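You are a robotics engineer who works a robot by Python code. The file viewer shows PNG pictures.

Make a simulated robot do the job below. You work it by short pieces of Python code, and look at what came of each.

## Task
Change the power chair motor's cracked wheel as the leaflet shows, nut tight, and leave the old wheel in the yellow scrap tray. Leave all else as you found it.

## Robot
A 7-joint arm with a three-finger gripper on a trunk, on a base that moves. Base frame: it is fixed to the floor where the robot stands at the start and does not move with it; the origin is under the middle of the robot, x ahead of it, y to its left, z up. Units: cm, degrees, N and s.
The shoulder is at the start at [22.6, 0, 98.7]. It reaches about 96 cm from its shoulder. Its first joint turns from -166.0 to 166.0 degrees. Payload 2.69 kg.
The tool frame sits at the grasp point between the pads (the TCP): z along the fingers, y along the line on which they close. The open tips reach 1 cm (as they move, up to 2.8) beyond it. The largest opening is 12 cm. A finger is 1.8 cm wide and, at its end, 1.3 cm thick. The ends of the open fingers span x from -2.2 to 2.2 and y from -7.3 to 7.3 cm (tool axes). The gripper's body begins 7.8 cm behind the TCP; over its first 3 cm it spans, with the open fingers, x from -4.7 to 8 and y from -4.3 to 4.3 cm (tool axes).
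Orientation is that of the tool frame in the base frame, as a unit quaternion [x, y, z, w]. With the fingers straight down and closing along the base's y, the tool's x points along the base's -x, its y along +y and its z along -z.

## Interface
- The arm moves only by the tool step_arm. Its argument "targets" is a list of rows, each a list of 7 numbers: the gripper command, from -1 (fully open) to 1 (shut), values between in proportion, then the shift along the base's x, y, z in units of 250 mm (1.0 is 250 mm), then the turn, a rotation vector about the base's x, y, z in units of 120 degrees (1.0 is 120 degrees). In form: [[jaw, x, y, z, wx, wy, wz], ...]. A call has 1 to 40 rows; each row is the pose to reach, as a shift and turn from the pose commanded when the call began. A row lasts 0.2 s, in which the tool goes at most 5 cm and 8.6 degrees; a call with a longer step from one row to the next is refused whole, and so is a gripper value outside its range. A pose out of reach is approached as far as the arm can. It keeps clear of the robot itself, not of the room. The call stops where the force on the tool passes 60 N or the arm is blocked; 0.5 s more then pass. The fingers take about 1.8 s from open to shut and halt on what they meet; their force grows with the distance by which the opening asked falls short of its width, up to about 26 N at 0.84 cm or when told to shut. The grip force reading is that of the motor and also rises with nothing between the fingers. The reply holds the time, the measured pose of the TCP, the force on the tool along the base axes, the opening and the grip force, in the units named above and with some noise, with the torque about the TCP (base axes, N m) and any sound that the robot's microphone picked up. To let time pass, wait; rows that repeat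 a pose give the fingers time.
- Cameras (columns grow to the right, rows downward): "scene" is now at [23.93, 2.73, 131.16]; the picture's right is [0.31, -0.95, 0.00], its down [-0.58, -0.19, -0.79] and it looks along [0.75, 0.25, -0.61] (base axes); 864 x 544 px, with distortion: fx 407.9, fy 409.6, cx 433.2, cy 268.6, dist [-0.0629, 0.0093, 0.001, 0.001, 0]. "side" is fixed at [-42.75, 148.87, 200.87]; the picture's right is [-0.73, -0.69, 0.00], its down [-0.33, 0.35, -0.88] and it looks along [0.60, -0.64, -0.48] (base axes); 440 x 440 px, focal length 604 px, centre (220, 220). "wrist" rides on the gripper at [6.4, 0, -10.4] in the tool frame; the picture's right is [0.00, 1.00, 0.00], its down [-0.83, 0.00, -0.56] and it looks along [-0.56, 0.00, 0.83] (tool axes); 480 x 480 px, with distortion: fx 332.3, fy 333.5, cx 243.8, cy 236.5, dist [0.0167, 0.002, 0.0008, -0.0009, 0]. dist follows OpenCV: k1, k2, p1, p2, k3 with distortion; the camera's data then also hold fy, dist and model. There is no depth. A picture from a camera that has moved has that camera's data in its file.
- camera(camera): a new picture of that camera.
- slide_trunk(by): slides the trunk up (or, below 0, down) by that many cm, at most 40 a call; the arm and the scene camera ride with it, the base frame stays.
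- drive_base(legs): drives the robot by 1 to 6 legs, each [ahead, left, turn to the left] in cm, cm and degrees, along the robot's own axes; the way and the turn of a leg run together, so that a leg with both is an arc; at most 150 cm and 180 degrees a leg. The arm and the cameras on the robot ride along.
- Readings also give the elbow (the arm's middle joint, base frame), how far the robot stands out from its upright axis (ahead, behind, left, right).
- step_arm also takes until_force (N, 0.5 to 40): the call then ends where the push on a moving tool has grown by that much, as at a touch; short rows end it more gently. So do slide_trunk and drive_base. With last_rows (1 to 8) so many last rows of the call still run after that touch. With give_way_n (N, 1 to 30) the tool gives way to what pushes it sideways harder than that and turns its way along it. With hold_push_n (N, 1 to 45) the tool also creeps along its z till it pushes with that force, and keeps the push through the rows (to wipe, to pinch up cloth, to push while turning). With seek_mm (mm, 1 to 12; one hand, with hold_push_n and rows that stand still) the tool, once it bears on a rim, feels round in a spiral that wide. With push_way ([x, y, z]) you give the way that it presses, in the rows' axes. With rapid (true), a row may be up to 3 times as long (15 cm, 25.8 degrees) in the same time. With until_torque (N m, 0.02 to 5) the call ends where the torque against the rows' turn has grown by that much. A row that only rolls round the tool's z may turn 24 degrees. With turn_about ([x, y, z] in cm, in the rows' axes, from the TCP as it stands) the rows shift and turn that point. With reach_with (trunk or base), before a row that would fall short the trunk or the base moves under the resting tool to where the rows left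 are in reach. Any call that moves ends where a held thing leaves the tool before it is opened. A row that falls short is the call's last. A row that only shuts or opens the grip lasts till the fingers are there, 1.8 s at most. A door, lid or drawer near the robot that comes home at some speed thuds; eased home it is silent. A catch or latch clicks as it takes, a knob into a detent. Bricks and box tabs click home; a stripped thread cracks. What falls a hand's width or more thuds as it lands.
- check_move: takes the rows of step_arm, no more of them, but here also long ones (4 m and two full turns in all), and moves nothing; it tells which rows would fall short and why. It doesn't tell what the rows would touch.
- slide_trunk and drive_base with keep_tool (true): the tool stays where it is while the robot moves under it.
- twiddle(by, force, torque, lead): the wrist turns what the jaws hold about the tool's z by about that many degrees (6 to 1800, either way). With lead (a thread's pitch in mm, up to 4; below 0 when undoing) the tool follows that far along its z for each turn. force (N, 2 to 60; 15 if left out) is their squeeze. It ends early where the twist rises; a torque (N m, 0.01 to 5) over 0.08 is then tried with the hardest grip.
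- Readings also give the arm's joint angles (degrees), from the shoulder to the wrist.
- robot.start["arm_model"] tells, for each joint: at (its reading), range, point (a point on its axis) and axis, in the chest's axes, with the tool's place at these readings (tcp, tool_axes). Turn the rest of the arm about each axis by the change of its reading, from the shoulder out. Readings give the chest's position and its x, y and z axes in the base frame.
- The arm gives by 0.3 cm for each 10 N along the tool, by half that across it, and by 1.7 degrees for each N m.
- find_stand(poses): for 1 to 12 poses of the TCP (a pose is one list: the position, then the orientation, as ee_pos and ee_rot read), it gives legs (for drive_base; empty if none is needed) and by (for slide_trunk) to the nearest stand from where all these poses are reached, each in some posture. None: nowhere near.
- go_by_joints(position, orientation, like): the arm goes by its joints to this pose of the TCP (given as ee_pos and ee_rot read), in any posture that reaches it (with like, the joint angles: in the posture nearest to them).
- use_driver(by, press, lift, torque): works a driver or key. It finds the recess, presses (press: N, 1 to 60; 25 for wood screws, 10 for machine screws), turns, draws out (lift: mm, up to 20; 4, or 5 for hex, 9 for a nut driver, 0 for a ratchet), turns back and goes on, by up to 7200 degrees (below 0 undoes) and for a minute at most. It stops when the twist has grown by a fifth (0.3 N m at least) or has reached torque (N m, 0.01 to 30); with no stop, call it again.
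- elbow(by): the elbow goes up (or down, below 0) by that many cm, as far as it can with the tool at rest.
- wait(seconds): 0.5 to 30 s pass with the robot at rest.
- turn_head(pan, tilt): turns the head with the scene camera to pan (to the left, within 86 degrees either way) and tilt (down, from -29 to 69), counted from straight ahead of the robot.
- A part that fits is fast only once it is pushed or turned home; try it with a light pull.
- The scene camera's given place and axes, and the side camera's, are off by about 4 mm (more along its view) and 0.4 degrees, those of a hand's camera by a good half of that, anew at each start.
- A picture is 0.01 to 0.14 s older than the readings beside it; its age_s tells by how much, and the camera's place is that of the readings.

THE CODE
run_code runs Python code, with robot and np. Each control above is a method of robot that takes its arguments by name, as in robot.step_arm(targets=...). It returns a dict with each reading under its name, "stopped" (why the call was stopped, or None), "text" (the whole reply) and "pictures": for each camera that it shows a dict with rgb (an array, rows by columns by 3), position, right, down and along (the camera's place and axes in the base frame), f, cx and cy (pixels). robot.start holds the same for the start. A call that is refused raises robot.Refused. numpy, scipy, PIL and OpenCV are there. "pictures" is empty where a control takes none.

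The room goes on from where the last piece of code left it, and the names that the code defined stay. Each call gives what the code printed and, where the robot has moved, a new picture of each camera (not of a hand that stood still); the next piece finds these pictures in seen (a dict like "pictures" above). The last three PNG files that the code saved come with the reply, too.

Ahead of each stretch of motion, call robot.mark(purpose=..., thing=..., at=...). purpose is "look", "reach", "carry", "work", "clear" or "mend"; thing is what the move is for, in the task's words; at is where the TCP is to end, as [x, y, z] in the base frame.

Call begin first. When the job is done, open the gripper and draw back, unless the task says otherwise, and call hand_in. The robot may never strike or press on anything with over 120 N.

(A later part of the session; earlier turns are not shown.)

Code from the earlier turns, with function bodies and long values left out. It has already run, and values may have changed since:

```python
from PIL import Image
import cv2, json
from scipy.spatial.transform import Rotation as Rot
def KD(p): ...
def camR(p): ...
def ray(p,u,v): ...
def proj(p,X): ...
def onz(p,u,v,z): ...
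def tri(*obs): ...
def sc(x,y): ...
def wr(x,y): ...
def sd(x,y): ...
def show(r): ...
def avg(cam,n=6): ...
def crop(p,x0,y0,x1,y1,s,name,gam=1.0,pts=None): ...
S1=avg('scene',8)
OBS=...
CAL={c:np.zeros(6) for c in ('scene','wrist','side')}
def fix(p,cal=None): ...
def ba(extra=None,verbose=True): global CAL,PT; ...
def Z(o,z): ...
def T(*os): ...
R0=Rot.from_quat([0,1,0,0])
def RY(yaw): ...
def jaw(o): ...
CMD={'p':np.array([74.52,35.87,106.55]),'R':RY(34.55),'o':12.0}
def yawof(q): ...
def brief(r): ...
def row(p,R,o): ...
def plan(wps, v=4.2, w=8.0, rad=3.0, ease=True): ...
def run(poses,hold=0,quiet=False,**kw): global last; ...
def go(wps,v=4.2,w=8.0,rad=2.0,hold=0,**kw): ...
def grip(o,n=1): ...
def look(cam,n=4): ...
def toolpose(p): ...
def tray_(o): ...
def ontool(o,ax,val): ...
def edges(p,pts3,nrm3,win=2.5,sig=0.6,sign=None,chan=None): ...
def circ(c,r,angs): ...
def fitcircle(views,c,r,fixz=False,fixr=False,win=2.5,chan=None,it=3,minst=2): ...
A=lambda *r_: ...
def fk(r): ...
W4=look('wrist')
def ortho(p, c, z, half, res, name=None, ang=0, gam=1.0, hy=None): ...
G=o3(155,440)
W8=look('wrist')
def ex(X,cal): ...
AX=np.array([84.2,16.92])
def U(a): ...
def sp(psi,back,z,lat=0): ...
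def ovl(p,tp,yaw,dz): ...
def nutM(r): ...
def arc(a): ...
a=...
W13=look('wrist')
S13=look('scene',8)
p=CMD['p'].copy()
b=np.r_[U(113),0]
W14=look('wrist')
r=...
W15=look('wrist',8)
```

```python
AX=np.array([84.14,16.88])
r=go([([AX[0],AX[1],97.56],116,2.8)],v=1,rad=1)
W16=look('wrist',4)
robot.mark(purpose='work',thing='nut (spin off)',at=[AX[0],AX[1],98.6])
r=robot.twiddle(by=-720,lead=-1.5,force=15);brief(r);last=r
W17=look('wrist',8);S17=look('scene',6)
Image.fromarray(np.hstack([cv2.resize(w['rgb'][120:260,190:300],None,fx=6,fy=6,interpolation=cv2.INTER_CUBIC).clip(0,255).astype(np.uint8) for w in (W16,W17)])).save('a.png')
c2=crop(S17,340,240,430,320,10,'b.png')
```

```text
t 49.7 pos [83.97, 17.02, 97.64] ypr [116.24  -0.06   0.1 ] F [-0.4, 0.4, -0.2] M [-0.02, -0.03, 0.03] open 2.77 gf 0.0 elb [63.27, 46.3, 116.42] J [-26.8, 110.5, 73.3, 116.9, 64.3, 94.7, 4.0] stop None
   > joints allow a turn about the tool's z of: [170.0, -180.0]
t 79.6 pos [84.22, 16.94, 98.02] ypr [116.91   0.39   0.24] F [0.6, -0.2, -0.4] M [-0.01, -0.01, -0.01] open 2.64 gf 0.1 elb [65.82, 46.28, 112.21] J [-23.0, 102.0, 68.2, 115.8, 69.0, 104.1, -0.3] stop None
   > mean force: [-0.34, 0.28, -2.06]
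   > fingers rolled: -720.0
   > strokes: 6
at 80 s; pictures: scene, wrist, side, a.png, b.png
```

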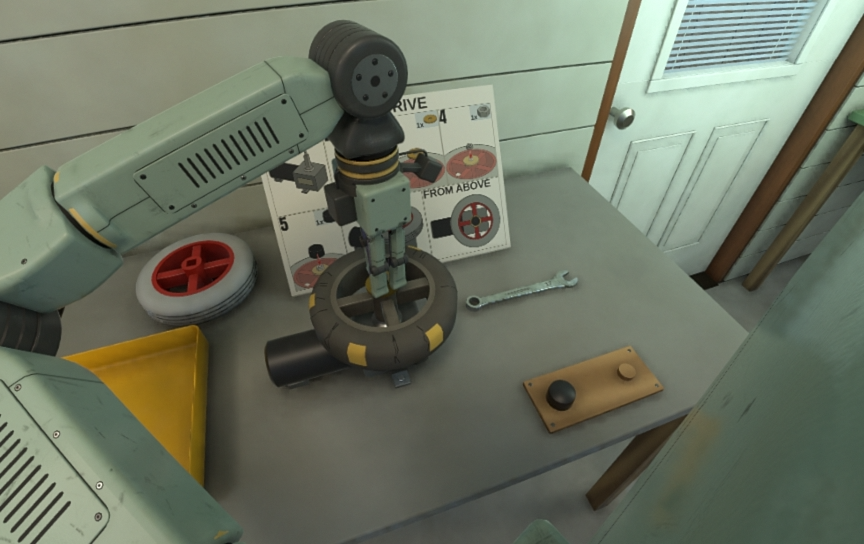

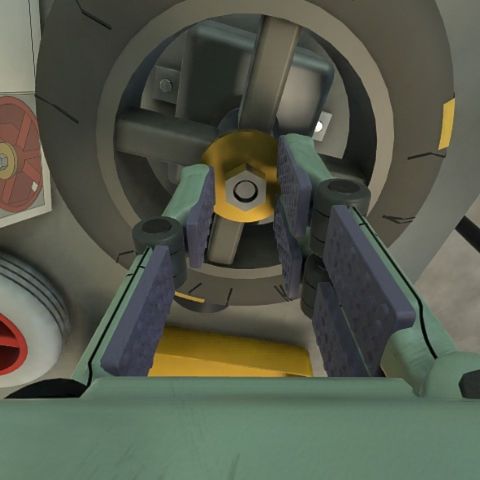

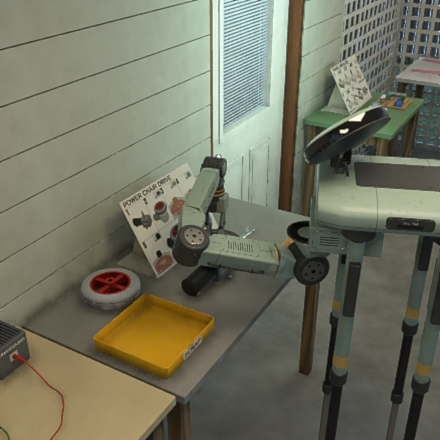

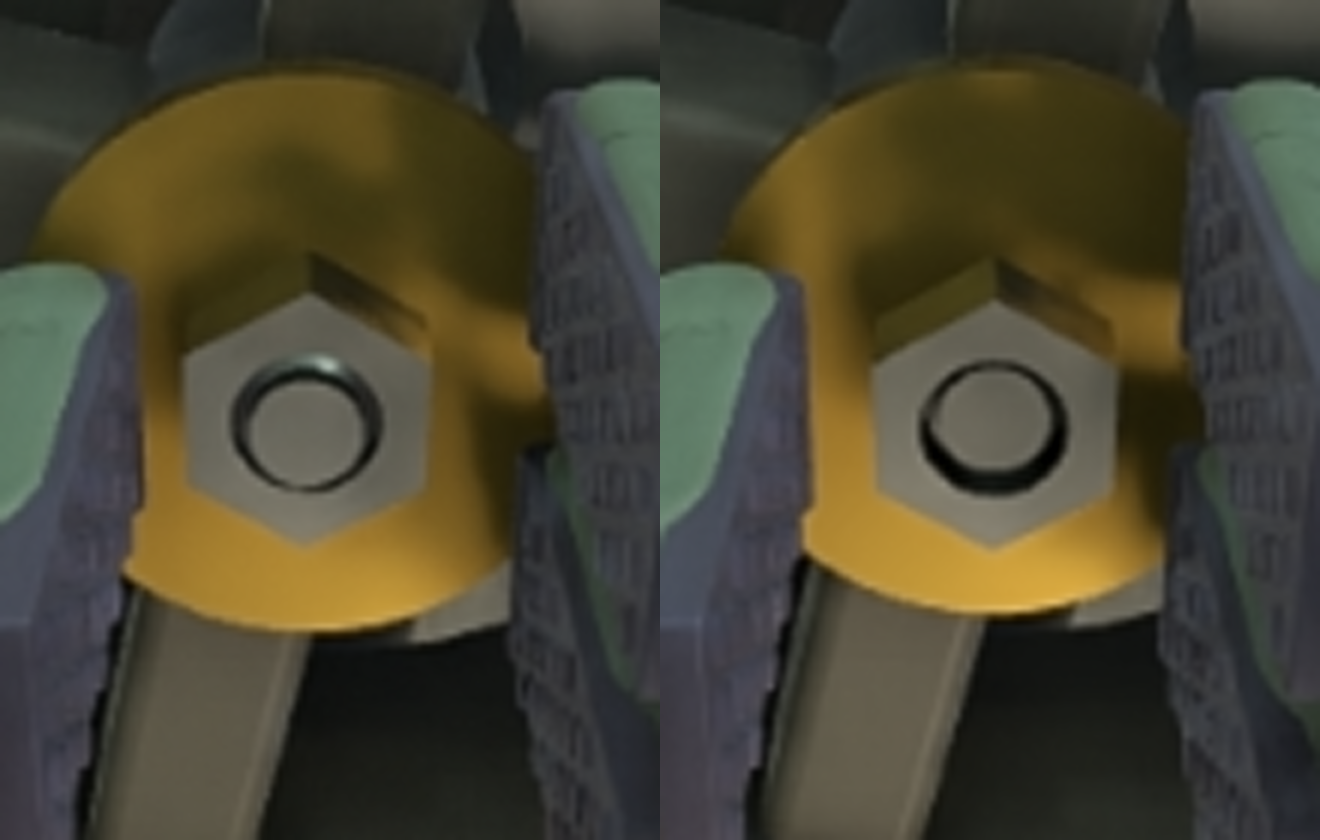

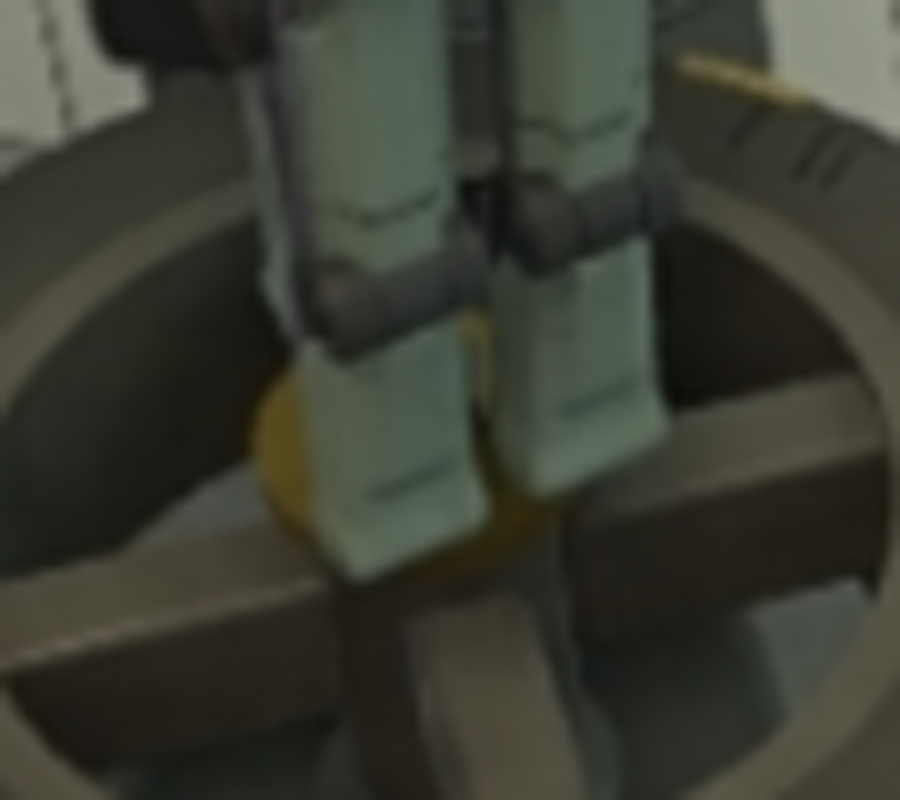

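```python
r=robot.twiddle(by=-1800,lead=-1.5,force=15);brief(r);last=r
W18=look('wrist',8);S18=look('scene',6)
Image.fromarray(np.hstack([cv2.resize(w['rgb'][120:260,190:300],None,fx=6,fy=6,interpolation=cv2.INTER_CUBIC).clip(0,255).astype(np.uint8) for w in (W17,W18)])).save('a.png')
c2=crop(S18,340,240,430,320,10,'b.png')
```

```text
t 104.8 pos [84.25, 17.03, 98.8] ypr [-82.78   0.66   0.12] F [0.0, -0.1, -0.4] M [0.02, 0.02, 0.0] open 1.72 gf 25.4 elb [61.35, 44.97, 121.05] J [-28.6, 119.2, 76.4, 114.7, 57.5, 89.4, -152.1] stop it has come off its thread and is still held
   > fingers rolled: -700.0
   > strokes: 5
   > stopped: it has come off its thread and is still held
at 105 s; pictures: scene, wrist, side, a.png, b.png
```

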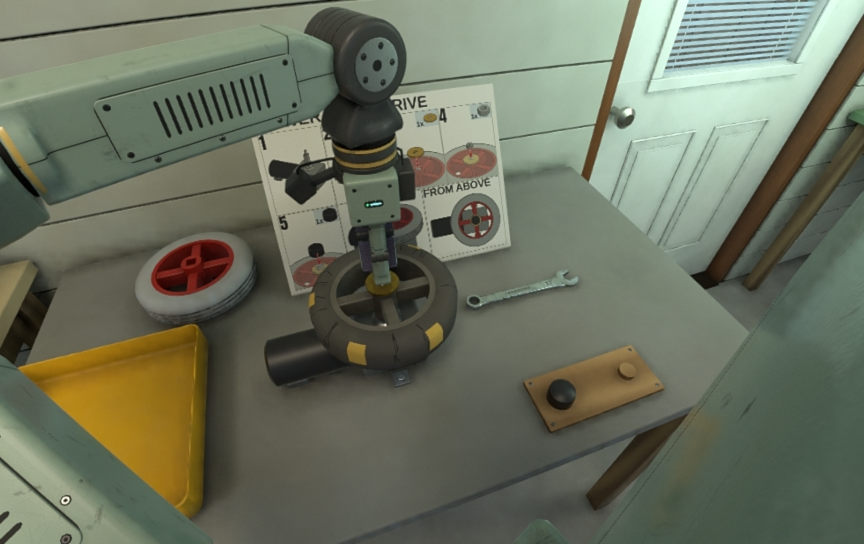

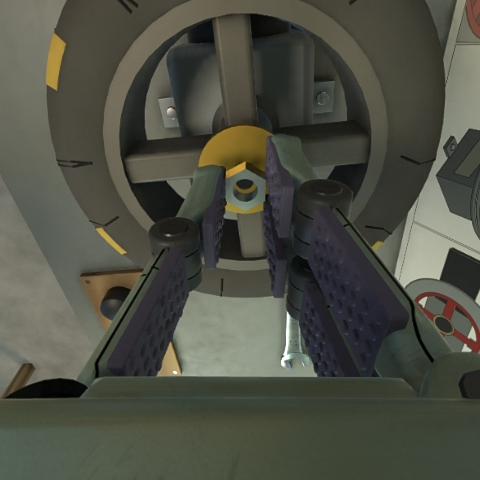

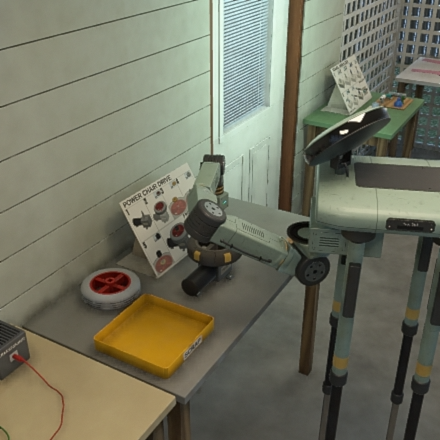

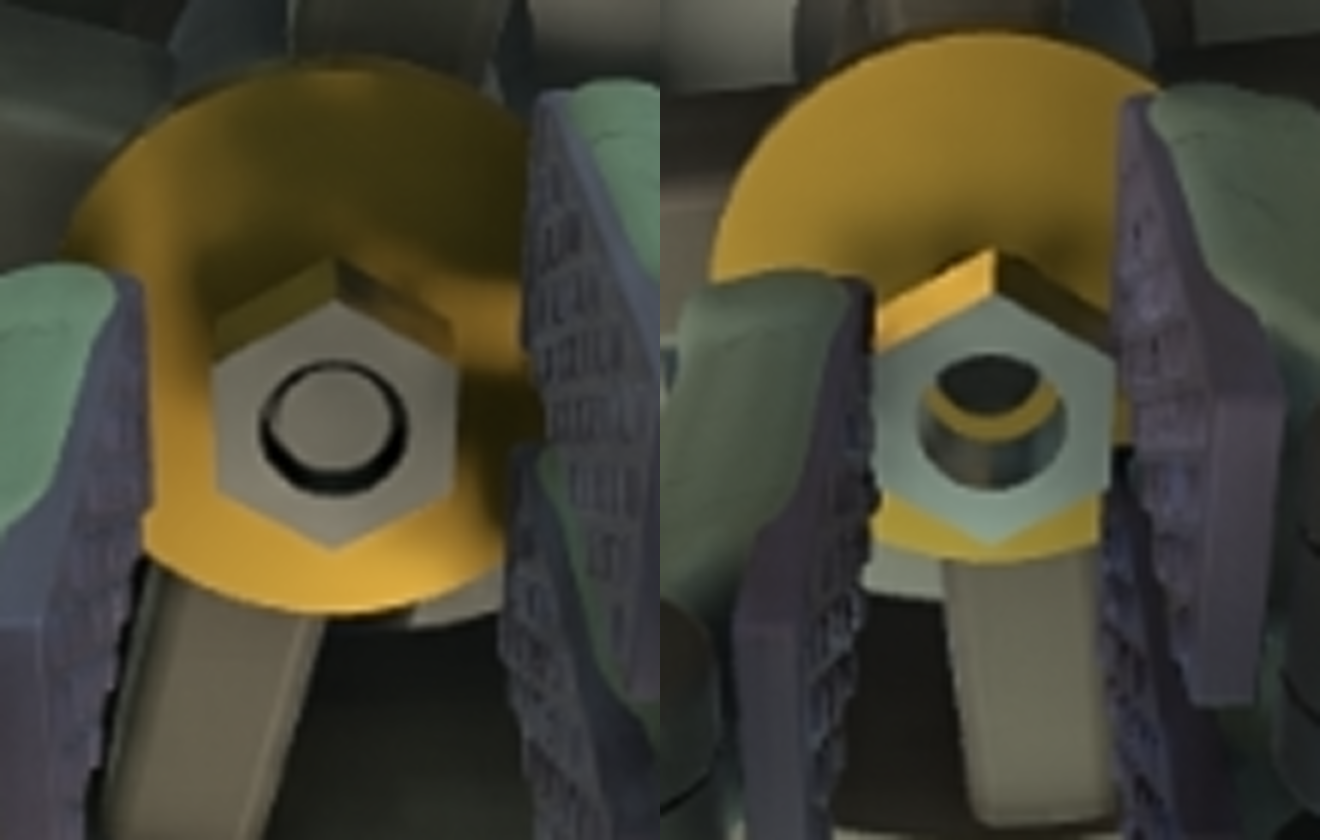

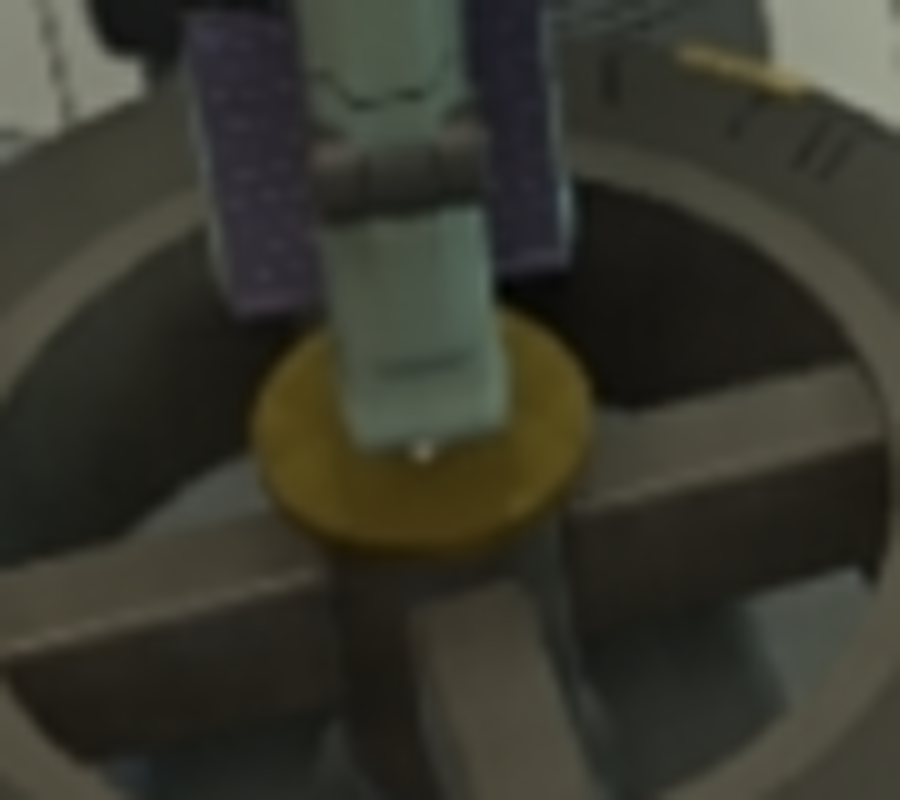

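```python
def sync(r,W_=None):
    CMD['p']=np.array(r['ee_pos'],float); R=Rot.from_quat(r['ee_rot'])
    f=fk(r); Rf=Rot.from_euler('zyx',f[1],degrees=True)*R0
    CMD['R']=Rot.concatenate([R,Rf]).mean()
print(toolpose(W18)[0],fk(last),last['chest position'],S18['position'],S1['position'])
sync(last);CMD['o']=0
NUTXY=np.array([73.95,-11.7])
robot.mark(purpose='carry',thing='nut',at=[73.95,-11.7,83.6])
r=go([([84.25,17.0,101],None,None),([76,-6,98.5],235,None),([73.95,-11.7,91],225,None),([73.95,-11.7,84.5],223,None)],rad=2)
r=go([([73.95,-11.7,83.1],None,None)],v=0.2,rad=0.01,until_force=2.5)
W19=look('wrist',4)
Image.fromarray(np.hstack([cv2.resize(w['rgb'][120:260,190:300],None,fx=5,fy=5,interpolation=cv2.INTER_CUBIC).clip(0,255).astype(np.uint8) for w in (W18,W19)])).save('a.png')
```

```text
[84.228 16.987 98.779] (array([84.088, 16.915, 98.704]), array([-82.833,   0.688,  -0.008])) [35.85, 12.93, 102.71] [ 46.59  13.9  134.16] [ 46.59  13.9  134.46]
t 107.8 pos [73.99, -11.68, 84.32] ypr [-137.18    0.     -0.  ] F [-0.9, -0.1, 0.3] M [-0.02, -0.01, -0.01] open 1.72 gf 26.2 elb [79.29, 23.67, 110.98] J [20.3, 102.8, 89.9, 118.4, 78.6, 84.1, -146.6] stop None
   > joints allow a turn about the tool's z of: [320.0, -30.0]
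t 109.6 pos [73.94, -11.83, 83.68] ypr [-137.18    0.     -0.  ] F [-0.2, -0.1, 0.6] M [0.02, 0.01, -0.02] open 1.72 gf 26.0 elb [79.22, 23.77, 110.6] J [20.3, 102.4, 90.7, 118.4, 79.3, 83.6, -146.5] stop stopped in row 6: the force on the tool changed by as much as was asked; the commanded pose now lies on the row's line, as far along as the tool got
   > joints allow a turn about the tool's z of: [320.0, -30.0]
   > stopped in row 6: the force on the tool changed by as much as was asked; the commanded pose now lies on the row's line, as far along as the tool got
at 110 s; pictures: scene, wrist, side, a.png
```

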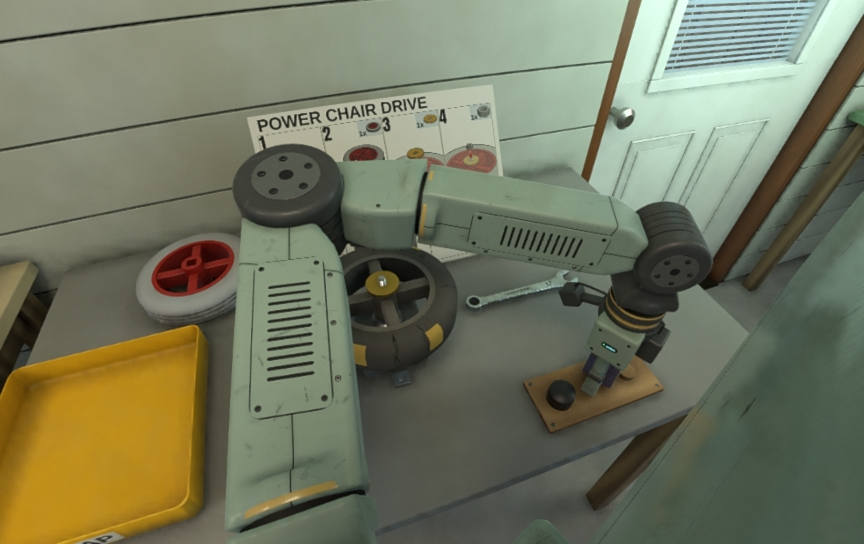

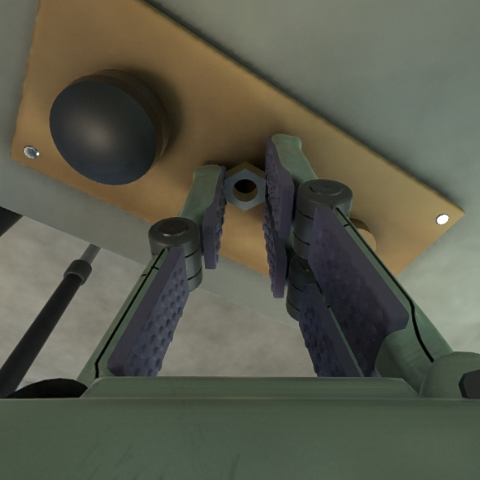

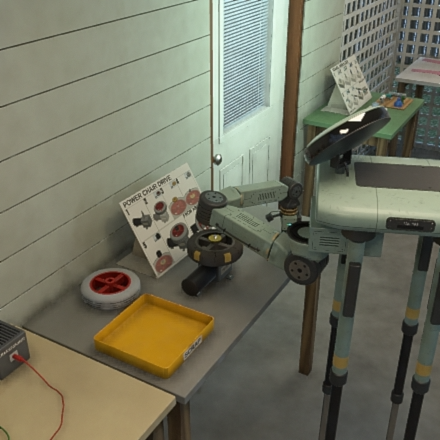

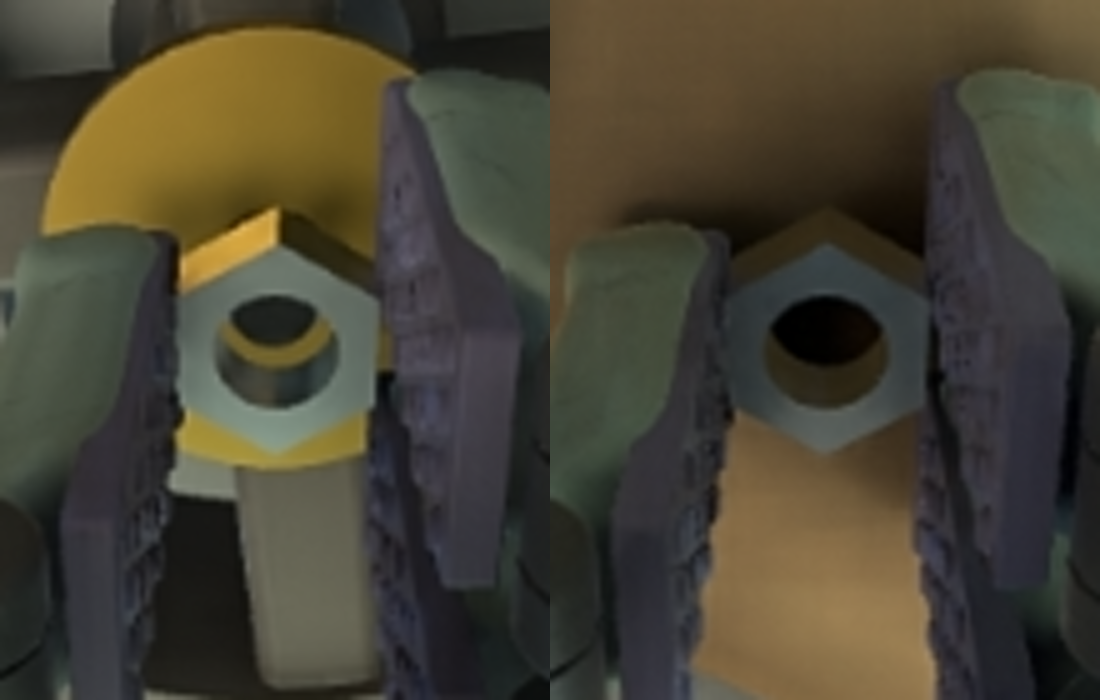

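```python
OBS['nl'].append((W19,31,152.3));OBS['fr'].append((W19,442,219))
CMD['p']=np.array([73.95,-11.7,83.68])
robot.mark(purpose='clear',thing='nut',at=[73.95,-11.7,88])
r=grip(2.8)
W20=look('wrist',3)
robot.mark(purpose='reach',thing='washer',at=[AX[0],AX[1],96.65])
r=go([([73.95,-11.7,88],None,None),([76,-5,99.5],205,5),([AX[0],AX[1],100.3],182,6),([AX[0],AX[1],98.8],180,6)],rad=2)
W21=look('wrist',8)
print(toolpose(W21)[0],fk(r))
print(fitcircle([(W21,A((0,360)))],[84.1,16.9,94.6],2.2,fixz=True,chan=[-1,0,1],win=4,it=4))
o1=ortho(W21,AX,94.6,3,0.0075,'a.png',0,1)
```

```text
t 110.2 pos [73.93, -11.83, 83.68] ypr [-137.18    0.11   -0.04] F [0.4, -0.4, 0.0] M [-0.01, 0.01, 0.02] open 2.75 gf 0.1 elb [79.22, 23.77, 110.6] J [20.3, 102.4, 90.7, 118.5, 79.3, 83.6, -146.5] stop None
   > mean force: [-0.43, 0.1, 0.15]
   > joints allow a turn about the tool's z of: [320.0, -30.0]
t 113.2 pos [84.02, 16.72, 98.95] ypr [-179.77    0.34    0.23] F [0.4, -0.2, -1.4] M [0.0, -0.04, 0.0] open 5.85 gf 0.0 elb [64.39, 46.05, 115.1] J [-24.7, 107.3, 69.9, 115.6, 65.3, 99.9, -61.8] stop None
   > joints allow a turn about the tool's z of: [240.0, -120.0]
[84.054 16.635 98.91 ] (array([83.989, 16.695, 98.83 ]), array([-179.881,    0.24 ,    0.155]))
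(array([84.244, 16.868, 94.6  ,  2.218]), 0.1, 90)
at 113 s; pictures: scene, wrist, side, a.png
```

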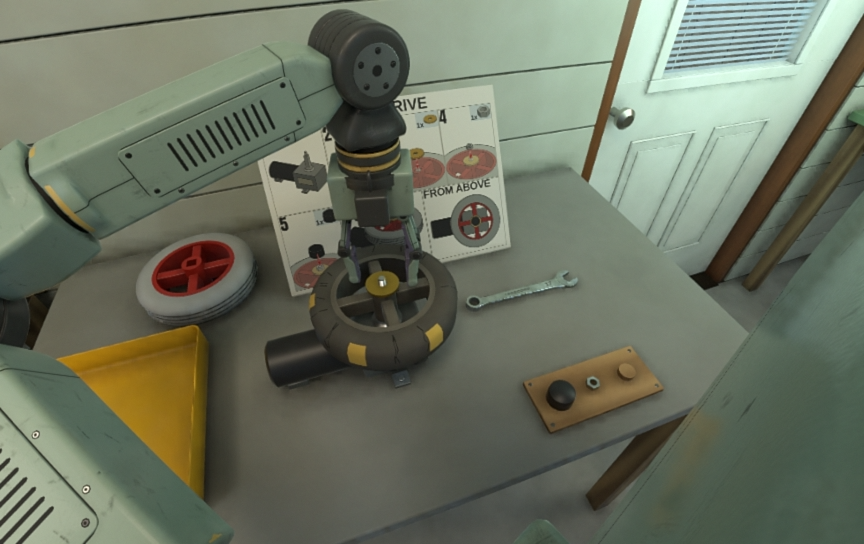

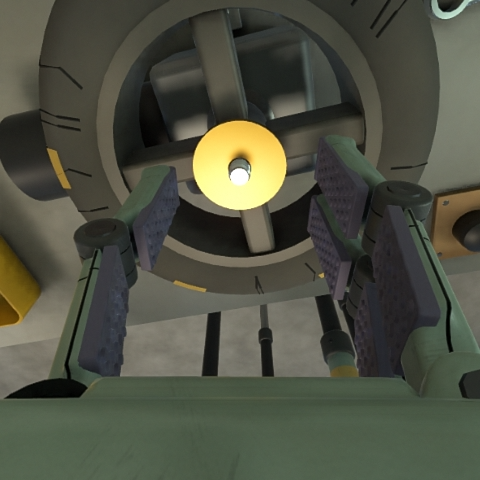

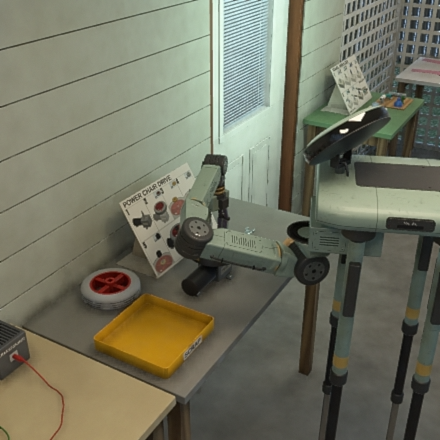

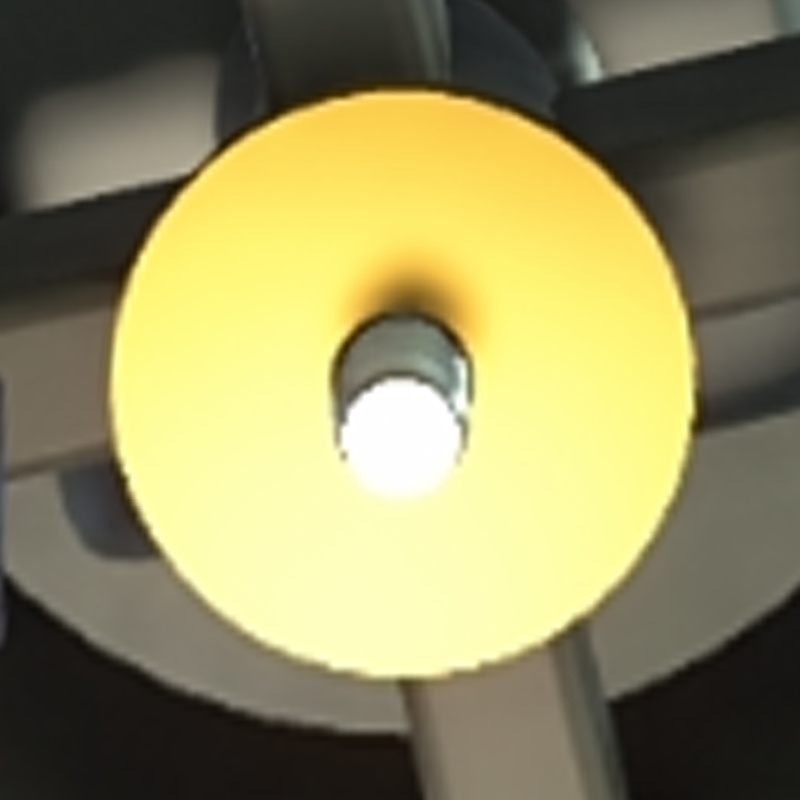

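```python
r=go([([84.27,17.0,96.7],None,5.4)],v=1.2,rad=1)
r=grip(0)
W22=look('wrist',4)
robot.mark(purpose='carry',thing='washer',at=[75.1,-17.4,84])
assert 4.0<r['opening']<4.7
r=go([(CMD['p']+[0,0,2.4],None,None)],v=0.6,rad=1)
W23=look('wrist',8)
def side_by(ws,name,box=(170,100,320,260),s=4,gam=1):
    x0,y0,x1,y1=box
    Image.fromarray(np.hstack([(255*(cv2.resize(w['rgb'][y0:y1,x0:x1],None,fx=s,fy=s,interpolation=cv2.INTER_CUBIC).clip(0,255)/255)**gam).astype(np.uint8) for w in ws])).save(name)
side_by((W22,W23),'a.png')
```

```text
t 114.0 pos [84.27, 17.06, 96.72] ypr [-179.77    0.34    0.23] F [-0.7, -0.8, 0.5] M [0.01, -0.01, 0.01] open 5.32 gf 0.1 elb [64.48, 46.4, 114.01] J [-25.0, 106.0, 72.1, 116.7, 67.5, 98.4, -61.6] stop None
   > joints allow a turn about the tool's z of: [240.0, -120.0]
t 115.2 pos [84.26, 17.06, 96.74] ypr [-179.77    0.23    0.23] F [-0.6, 0.3, -0.1] M [-0.01, -0.02, 0.01] open 4.24 gf 25.3 elb [64.48, 46.4, 114.01] J [-25.1, 106.0, 72.0, 116.7, 67.5, 98.3, -61.6] stop None
   > mean force: [-0.1, -0.35, 0.07]
   > joints allow a turn about the tool's z of: [240.0, -120.0]
t 116.5 pos [84.33, 17.07, 99.21] ypr [-179.77    0.23    0.23] F [0.5, -0.7, -1.6] M [0.03, 0.01, -0.02] open 4.24 gf 25.7 elb [64.61, 46.1, 115.33] J [-24.7, 107.8, 69.8, 114.7, 65.1, 100.1, -61.1] stop None
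   > joints allow a turn about the tool's z of: [230.0, -120.0]
at 117 s; pictures: scene, wrist, side, a.png
```

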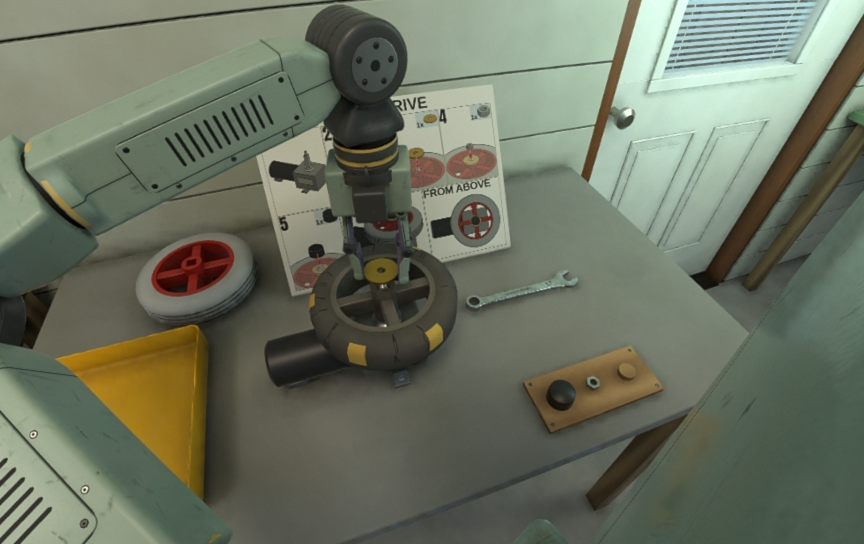

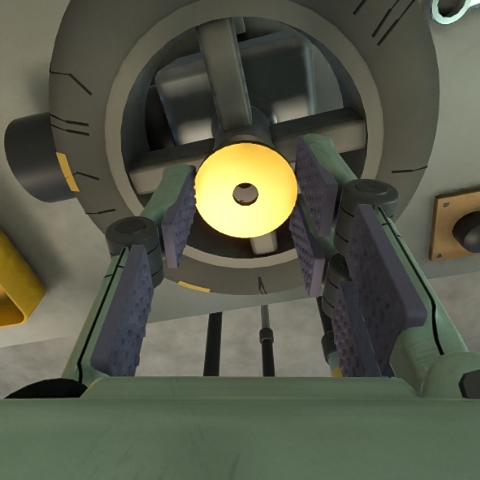

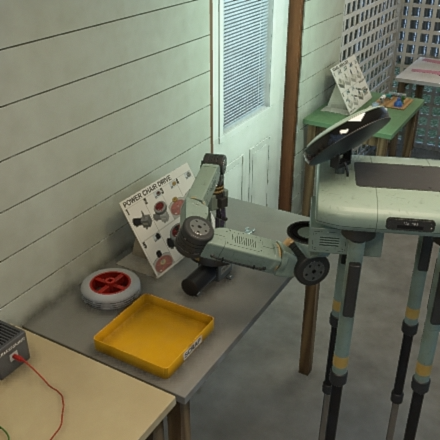

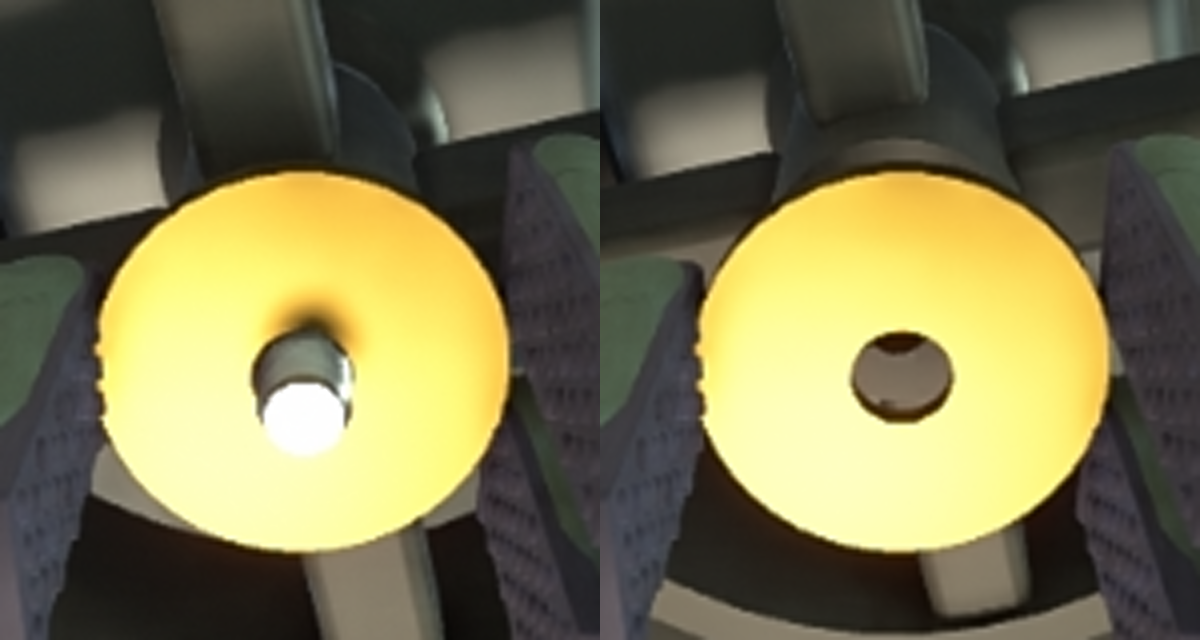

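```python
ba(ex,verbose=False); print(PT['boss'],CAL)
BO=PT['boss'][:2].copy()
r=go([([83.5,14,100.3],None,None),([77,-9,98],155,None),([BO[0],BO[1],91],150,None),([BO[0],BO[1],84.9],148,None)],rad=2)
W24=look('wrist',3)
r=go([([BO[0],BO[1],83.55],None,None)],v=0.2,rad=0.01,until_force=2.5)
W25=look('wrist',4);S25=look('scene',4)
side_by((W24,W25),'a.png')
c2=crop(S25,560,310,690,420,8,'b.png')
```

```text
[ 75.073 -17.479  81.621] {'scene': array([0.182, 0.27 , 0.586, 0.003, 0.001, 0.007]), 'wrist': array([-0.073,  0.072, -0.091, -0.005,  0.002,  0.003]), 'side': array([ 0.001, -0.03 , -0.146,  0.002,  0.002,  0.001])}
t 119.6 pos [74.85, -17.5, 84.92] ypr [148.09  -0.06   0.22] F [0.1, 0.6, -0.8] M [-0.02, 0.02, -0.01] open 4.24 gf 25.6 elb [79.63, 17.95, 110.72] J [29.4, 102.4, 90.8, 108.6, 78.5, 85.6, -71.0] stop None
   > joints allow a turn about the tool's z of: [240.0, -110.0]
t 121.3 pos [74.9, -17.64, 84.19] ypr [148.09  -0.06   0.22] F [0.2, 0.1, 0.5] M [-0.02, 0.02, 0.02] open 4.24 gf 25.2 elb [79.86, 18.1, 110.09] J [29.6, 101.9, 91.6, 108.4, 79.1, 85.1, -71.0] stop stopped in row 6: the force on the tool changed by as much as was asked; the commanded pose now lies on the row's line, as far along as the tool got
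   > joints allow a turn about the tool's z of: [240.0, -110.0]
   > stopped in row 6: the force on the tool changed by as much as was asked; the commanded pose now lies on the row's line, as far along as the tool got
at 121 s; pictures: scene, wrist, side, a.png, b.png
```

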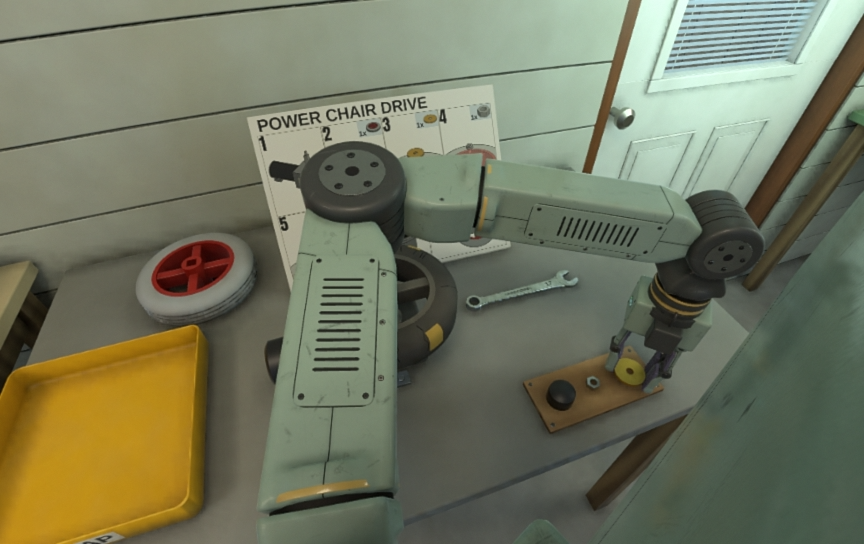

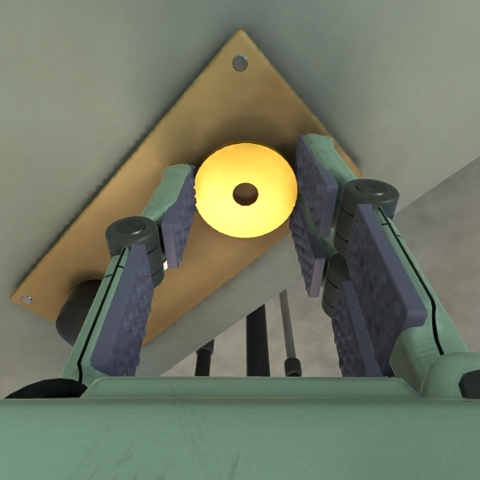

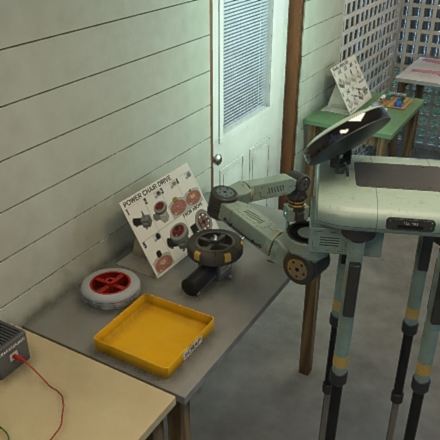

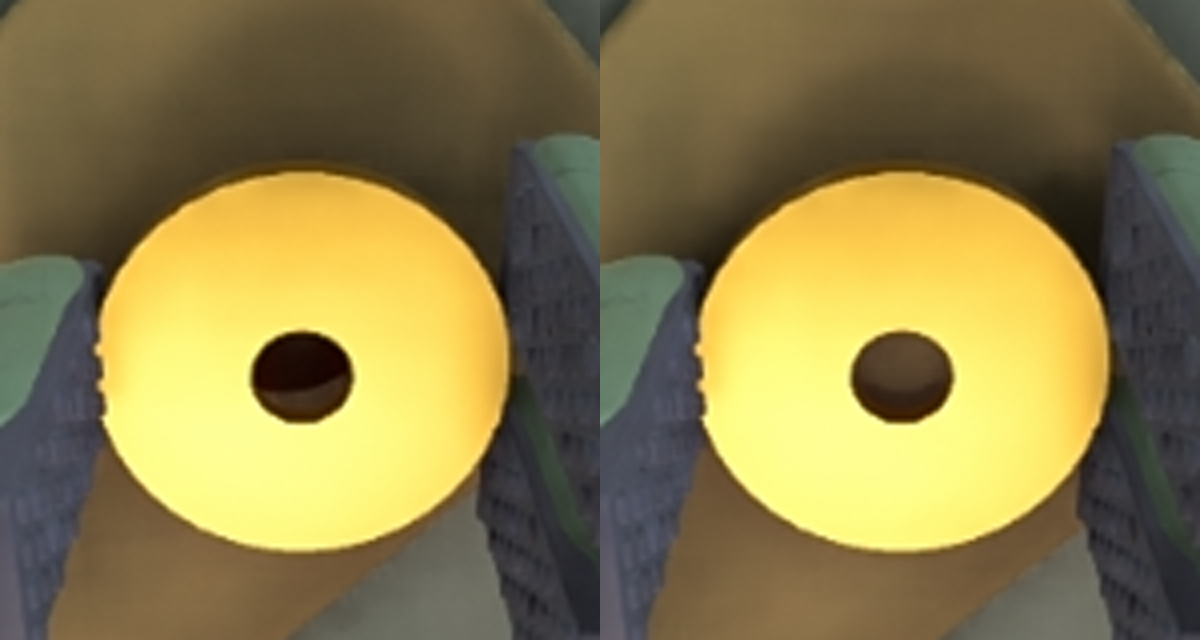

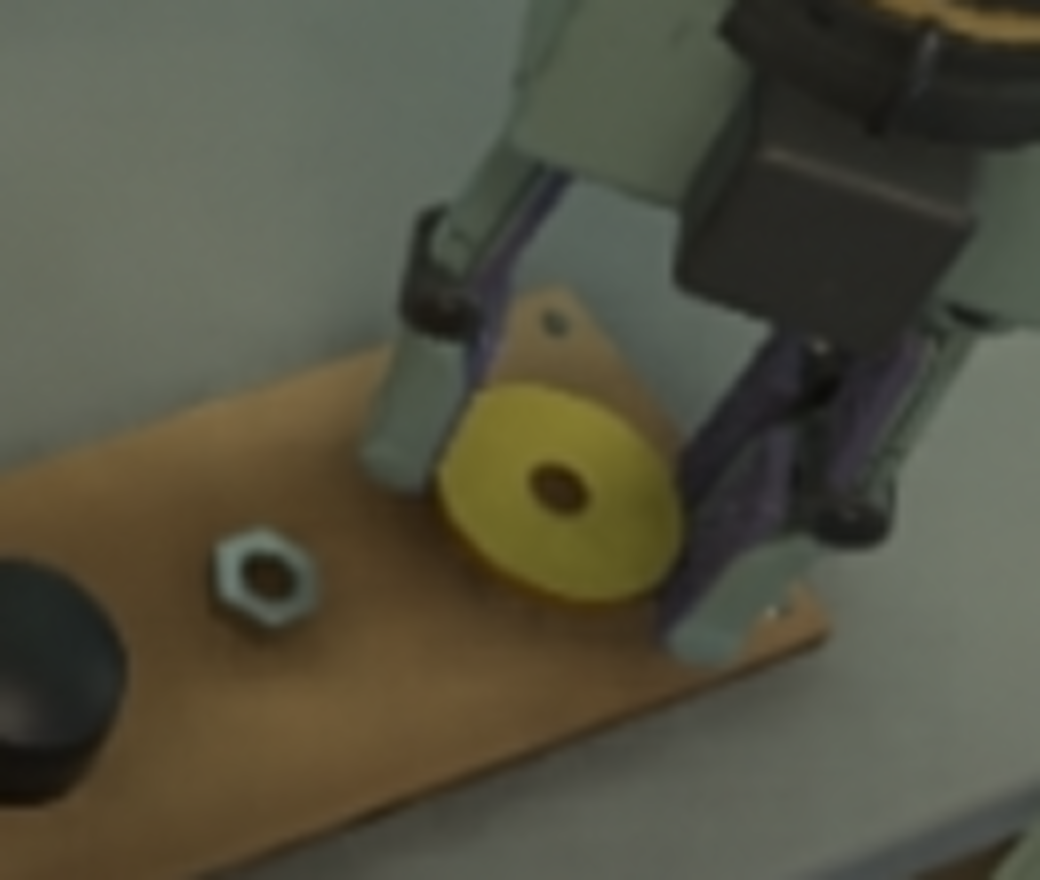

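```python
OBS['fr'].append((W25,239.7,63.5));OBS['fl'].append((W25,26,299.5))
WASHPOSE=(np.array([74.9,-17.62,84.17]),148)
CMD['p']=np.array([BO[0],BO[1],84.19])
robot.mark(purpose='clear',thing='washer',at=[BO[0],BO[1],88])
r=grip(5.4)
W26=look('wrist',3)
robot.mark(purpose='reach',thing='cracked wheel',at=[84.2,16.95,95.6])
r=go([([BO[0],BO[1],88],None,None),([77,-8,99.5],None,None),([84.2,16.95,100.3],None,5.0),([84.2,16.95,99.0],None,5.0)],rad=2)
W27=look('wrist',8);S27=look('scene',6)
print(toolpose(W27)[0],fk(r))
o1=ortho(W27,AX,94.2,3,0.0075,'a.png',13,0.7)
oo=[ortho(w,AX,92.7,7,0.025,None,13,0.7).im for w in (W4,W15,W21,W27)]
Image.fromarray(np.vstack([np.hstack(oo[:2]),np.hstack(oo[2:])])).save('b.png')
```

```text
t 121.8 pos [74.9, -17.64, 84.18] ypr [148.09  -0.06   0.22] F [1.0, -0.8, 0.3] M [0.04, -0.01, -0.01] open 5.35 gf 0.0 elb [79.86, 18.1, 110.09] J [29.6, 101.9, 91.6, 108.4, 79.1, 85.1, -71.0] stop None
   > mean force: [-0.2, -0.1, 0.39]
   > joints allow a turn about the tool's z of: [240.0, -110.0]
t 124.9 pos [84.19, 16.6, 98.94] ypr [148.09   0.03  -0.11] F [-0.2, 0.4, -0.3] M [-0.01, 0.03, 0.0] open 5.02 gf 0.1 elb [64.48, 46.1, 114.42] J [-24.3, 106.5, 69.3, 115.2, 65.9, 100.6, -29.9] stop None
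   > joints allow a turn about the tool's z of: [200.0, -150.0]
[84.186 16.616 98.93 ] (array([84.234, 16.654, 99.005]), array([148.109,  -0.056,  -0.099]))
at 125 s; pictures: scene, wrist, side, a.png, b.png
```

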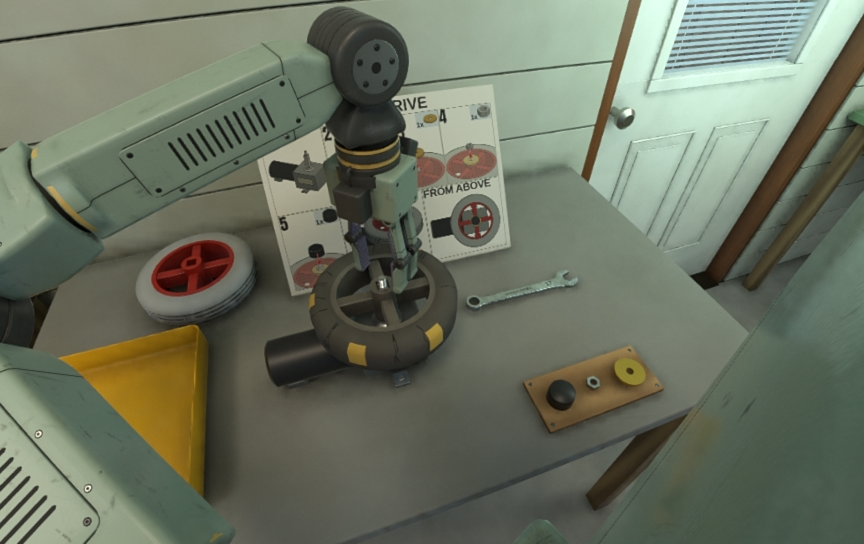

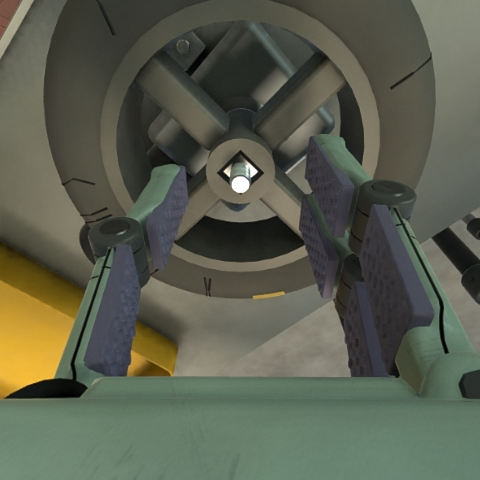

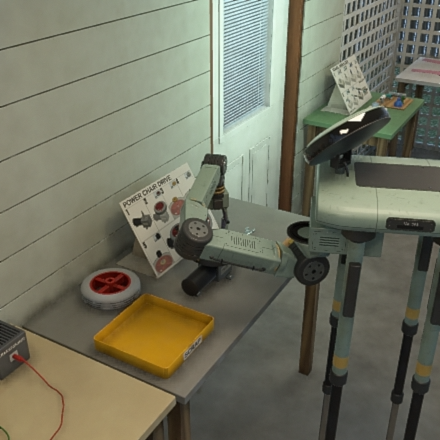

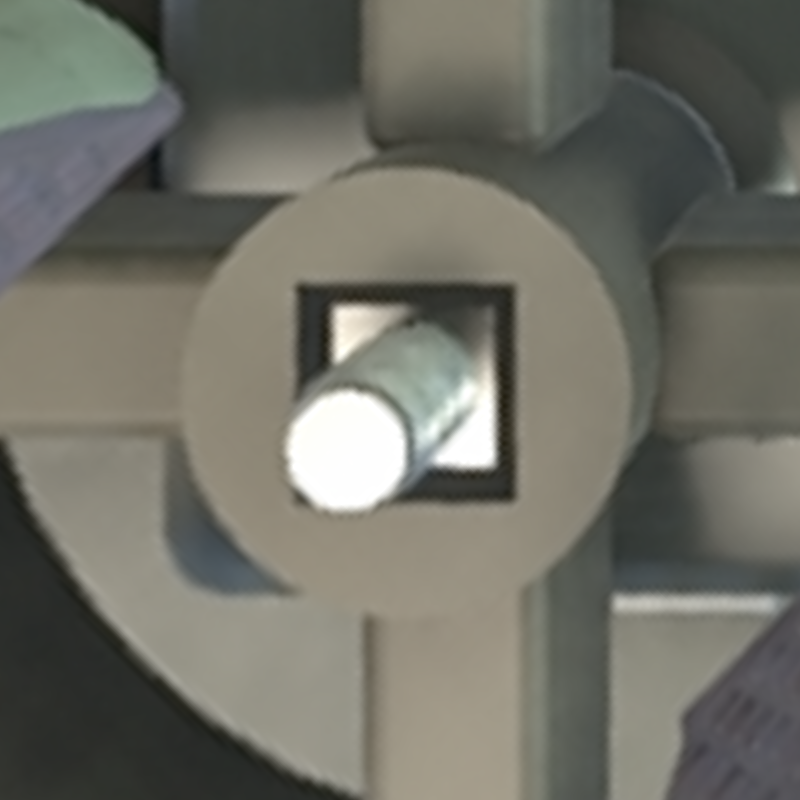

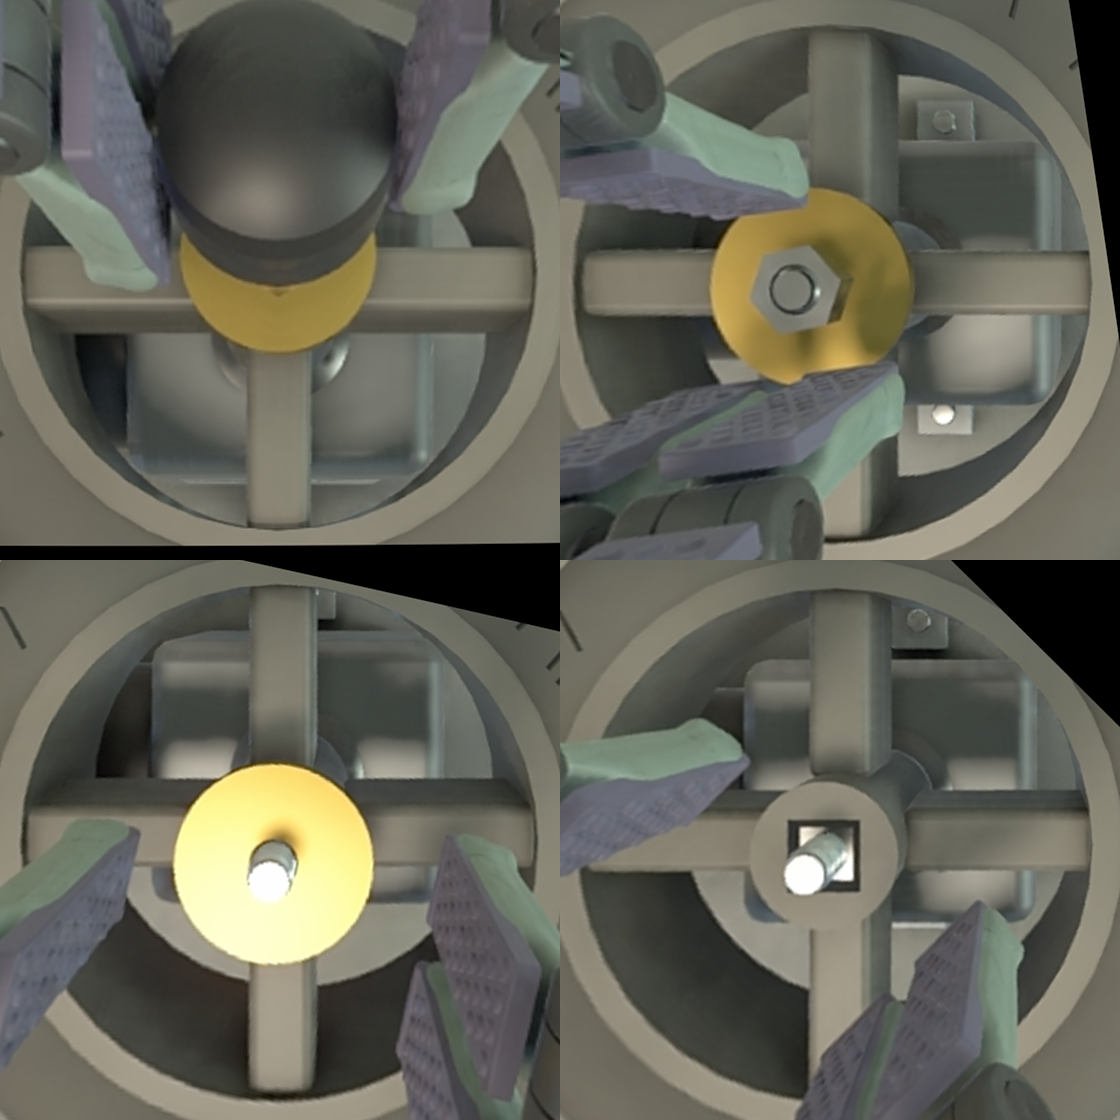

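```python
r=go([([84.2,16.95,95.85],None,4.6)],v=1.2,rad=1,until_force=6)
assert not r['stopped']
r=grip(0)
W28=look('wrist',4)
robot.mark(purpose='carry',thing='cracked wheel',at=[72.3,56.2,88])
r=go([(CMD['p']+[0,0,2.0],None,None)],v=0.6,rad=1)
W29=look('wrist',4)
side_by((W28,W29),'a.png',gam=.7)
```

```text
t 126.5 pos [84.08, 16.74, 95.93] ypr [147.95   0.03  -0.11] F [0.6, -0.2, -0.3] M [-0.01, -0.01, -0.01] open 4.77 gf 0.1 elb [64.68, 46.59, 113.09] J [-24.8, 104.5, 72.3, 117.8, 68.8, 98.2, -30.5] stop None
   > joints allow a turn about the tool's z of: [200.0, -150.0]
t 127.5 pos [84.17, 16.94, 95.94] ypr [148.2   -0.06   0.22] F [2.9, 4.7, 0.1] M [0.01, -0.03, 0.02] open 3.32 gf 25.8 elb [64.61, 46.39, 113.28] J [-24.9, 104.5, 72.3, 117.7, 68.9, 98.3, -30.3] stop None
   > mean force: [0.8, 1.73, 0.73]
   > joints allow a turn about the tool's z of: [200.0, -150.0]
t 128.8 pos [84.17, 16.9, 97.84] ypr [148.06  -0.06   0.22] F [3.2, 1.2, -10.4] M [0.08, -0.12, 0.04] open 3.32 gf 26.2 elb [64.58, 46.1, 113.95] J [-24.8, 105.9, 70.4, 116.3, 67.0, 99.7, -29.9] stop None
   > joints allow a turn about the tool's z of: [200.0, -150.0]
at 129 s; pictures: scene, wrist, side, a.png
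```

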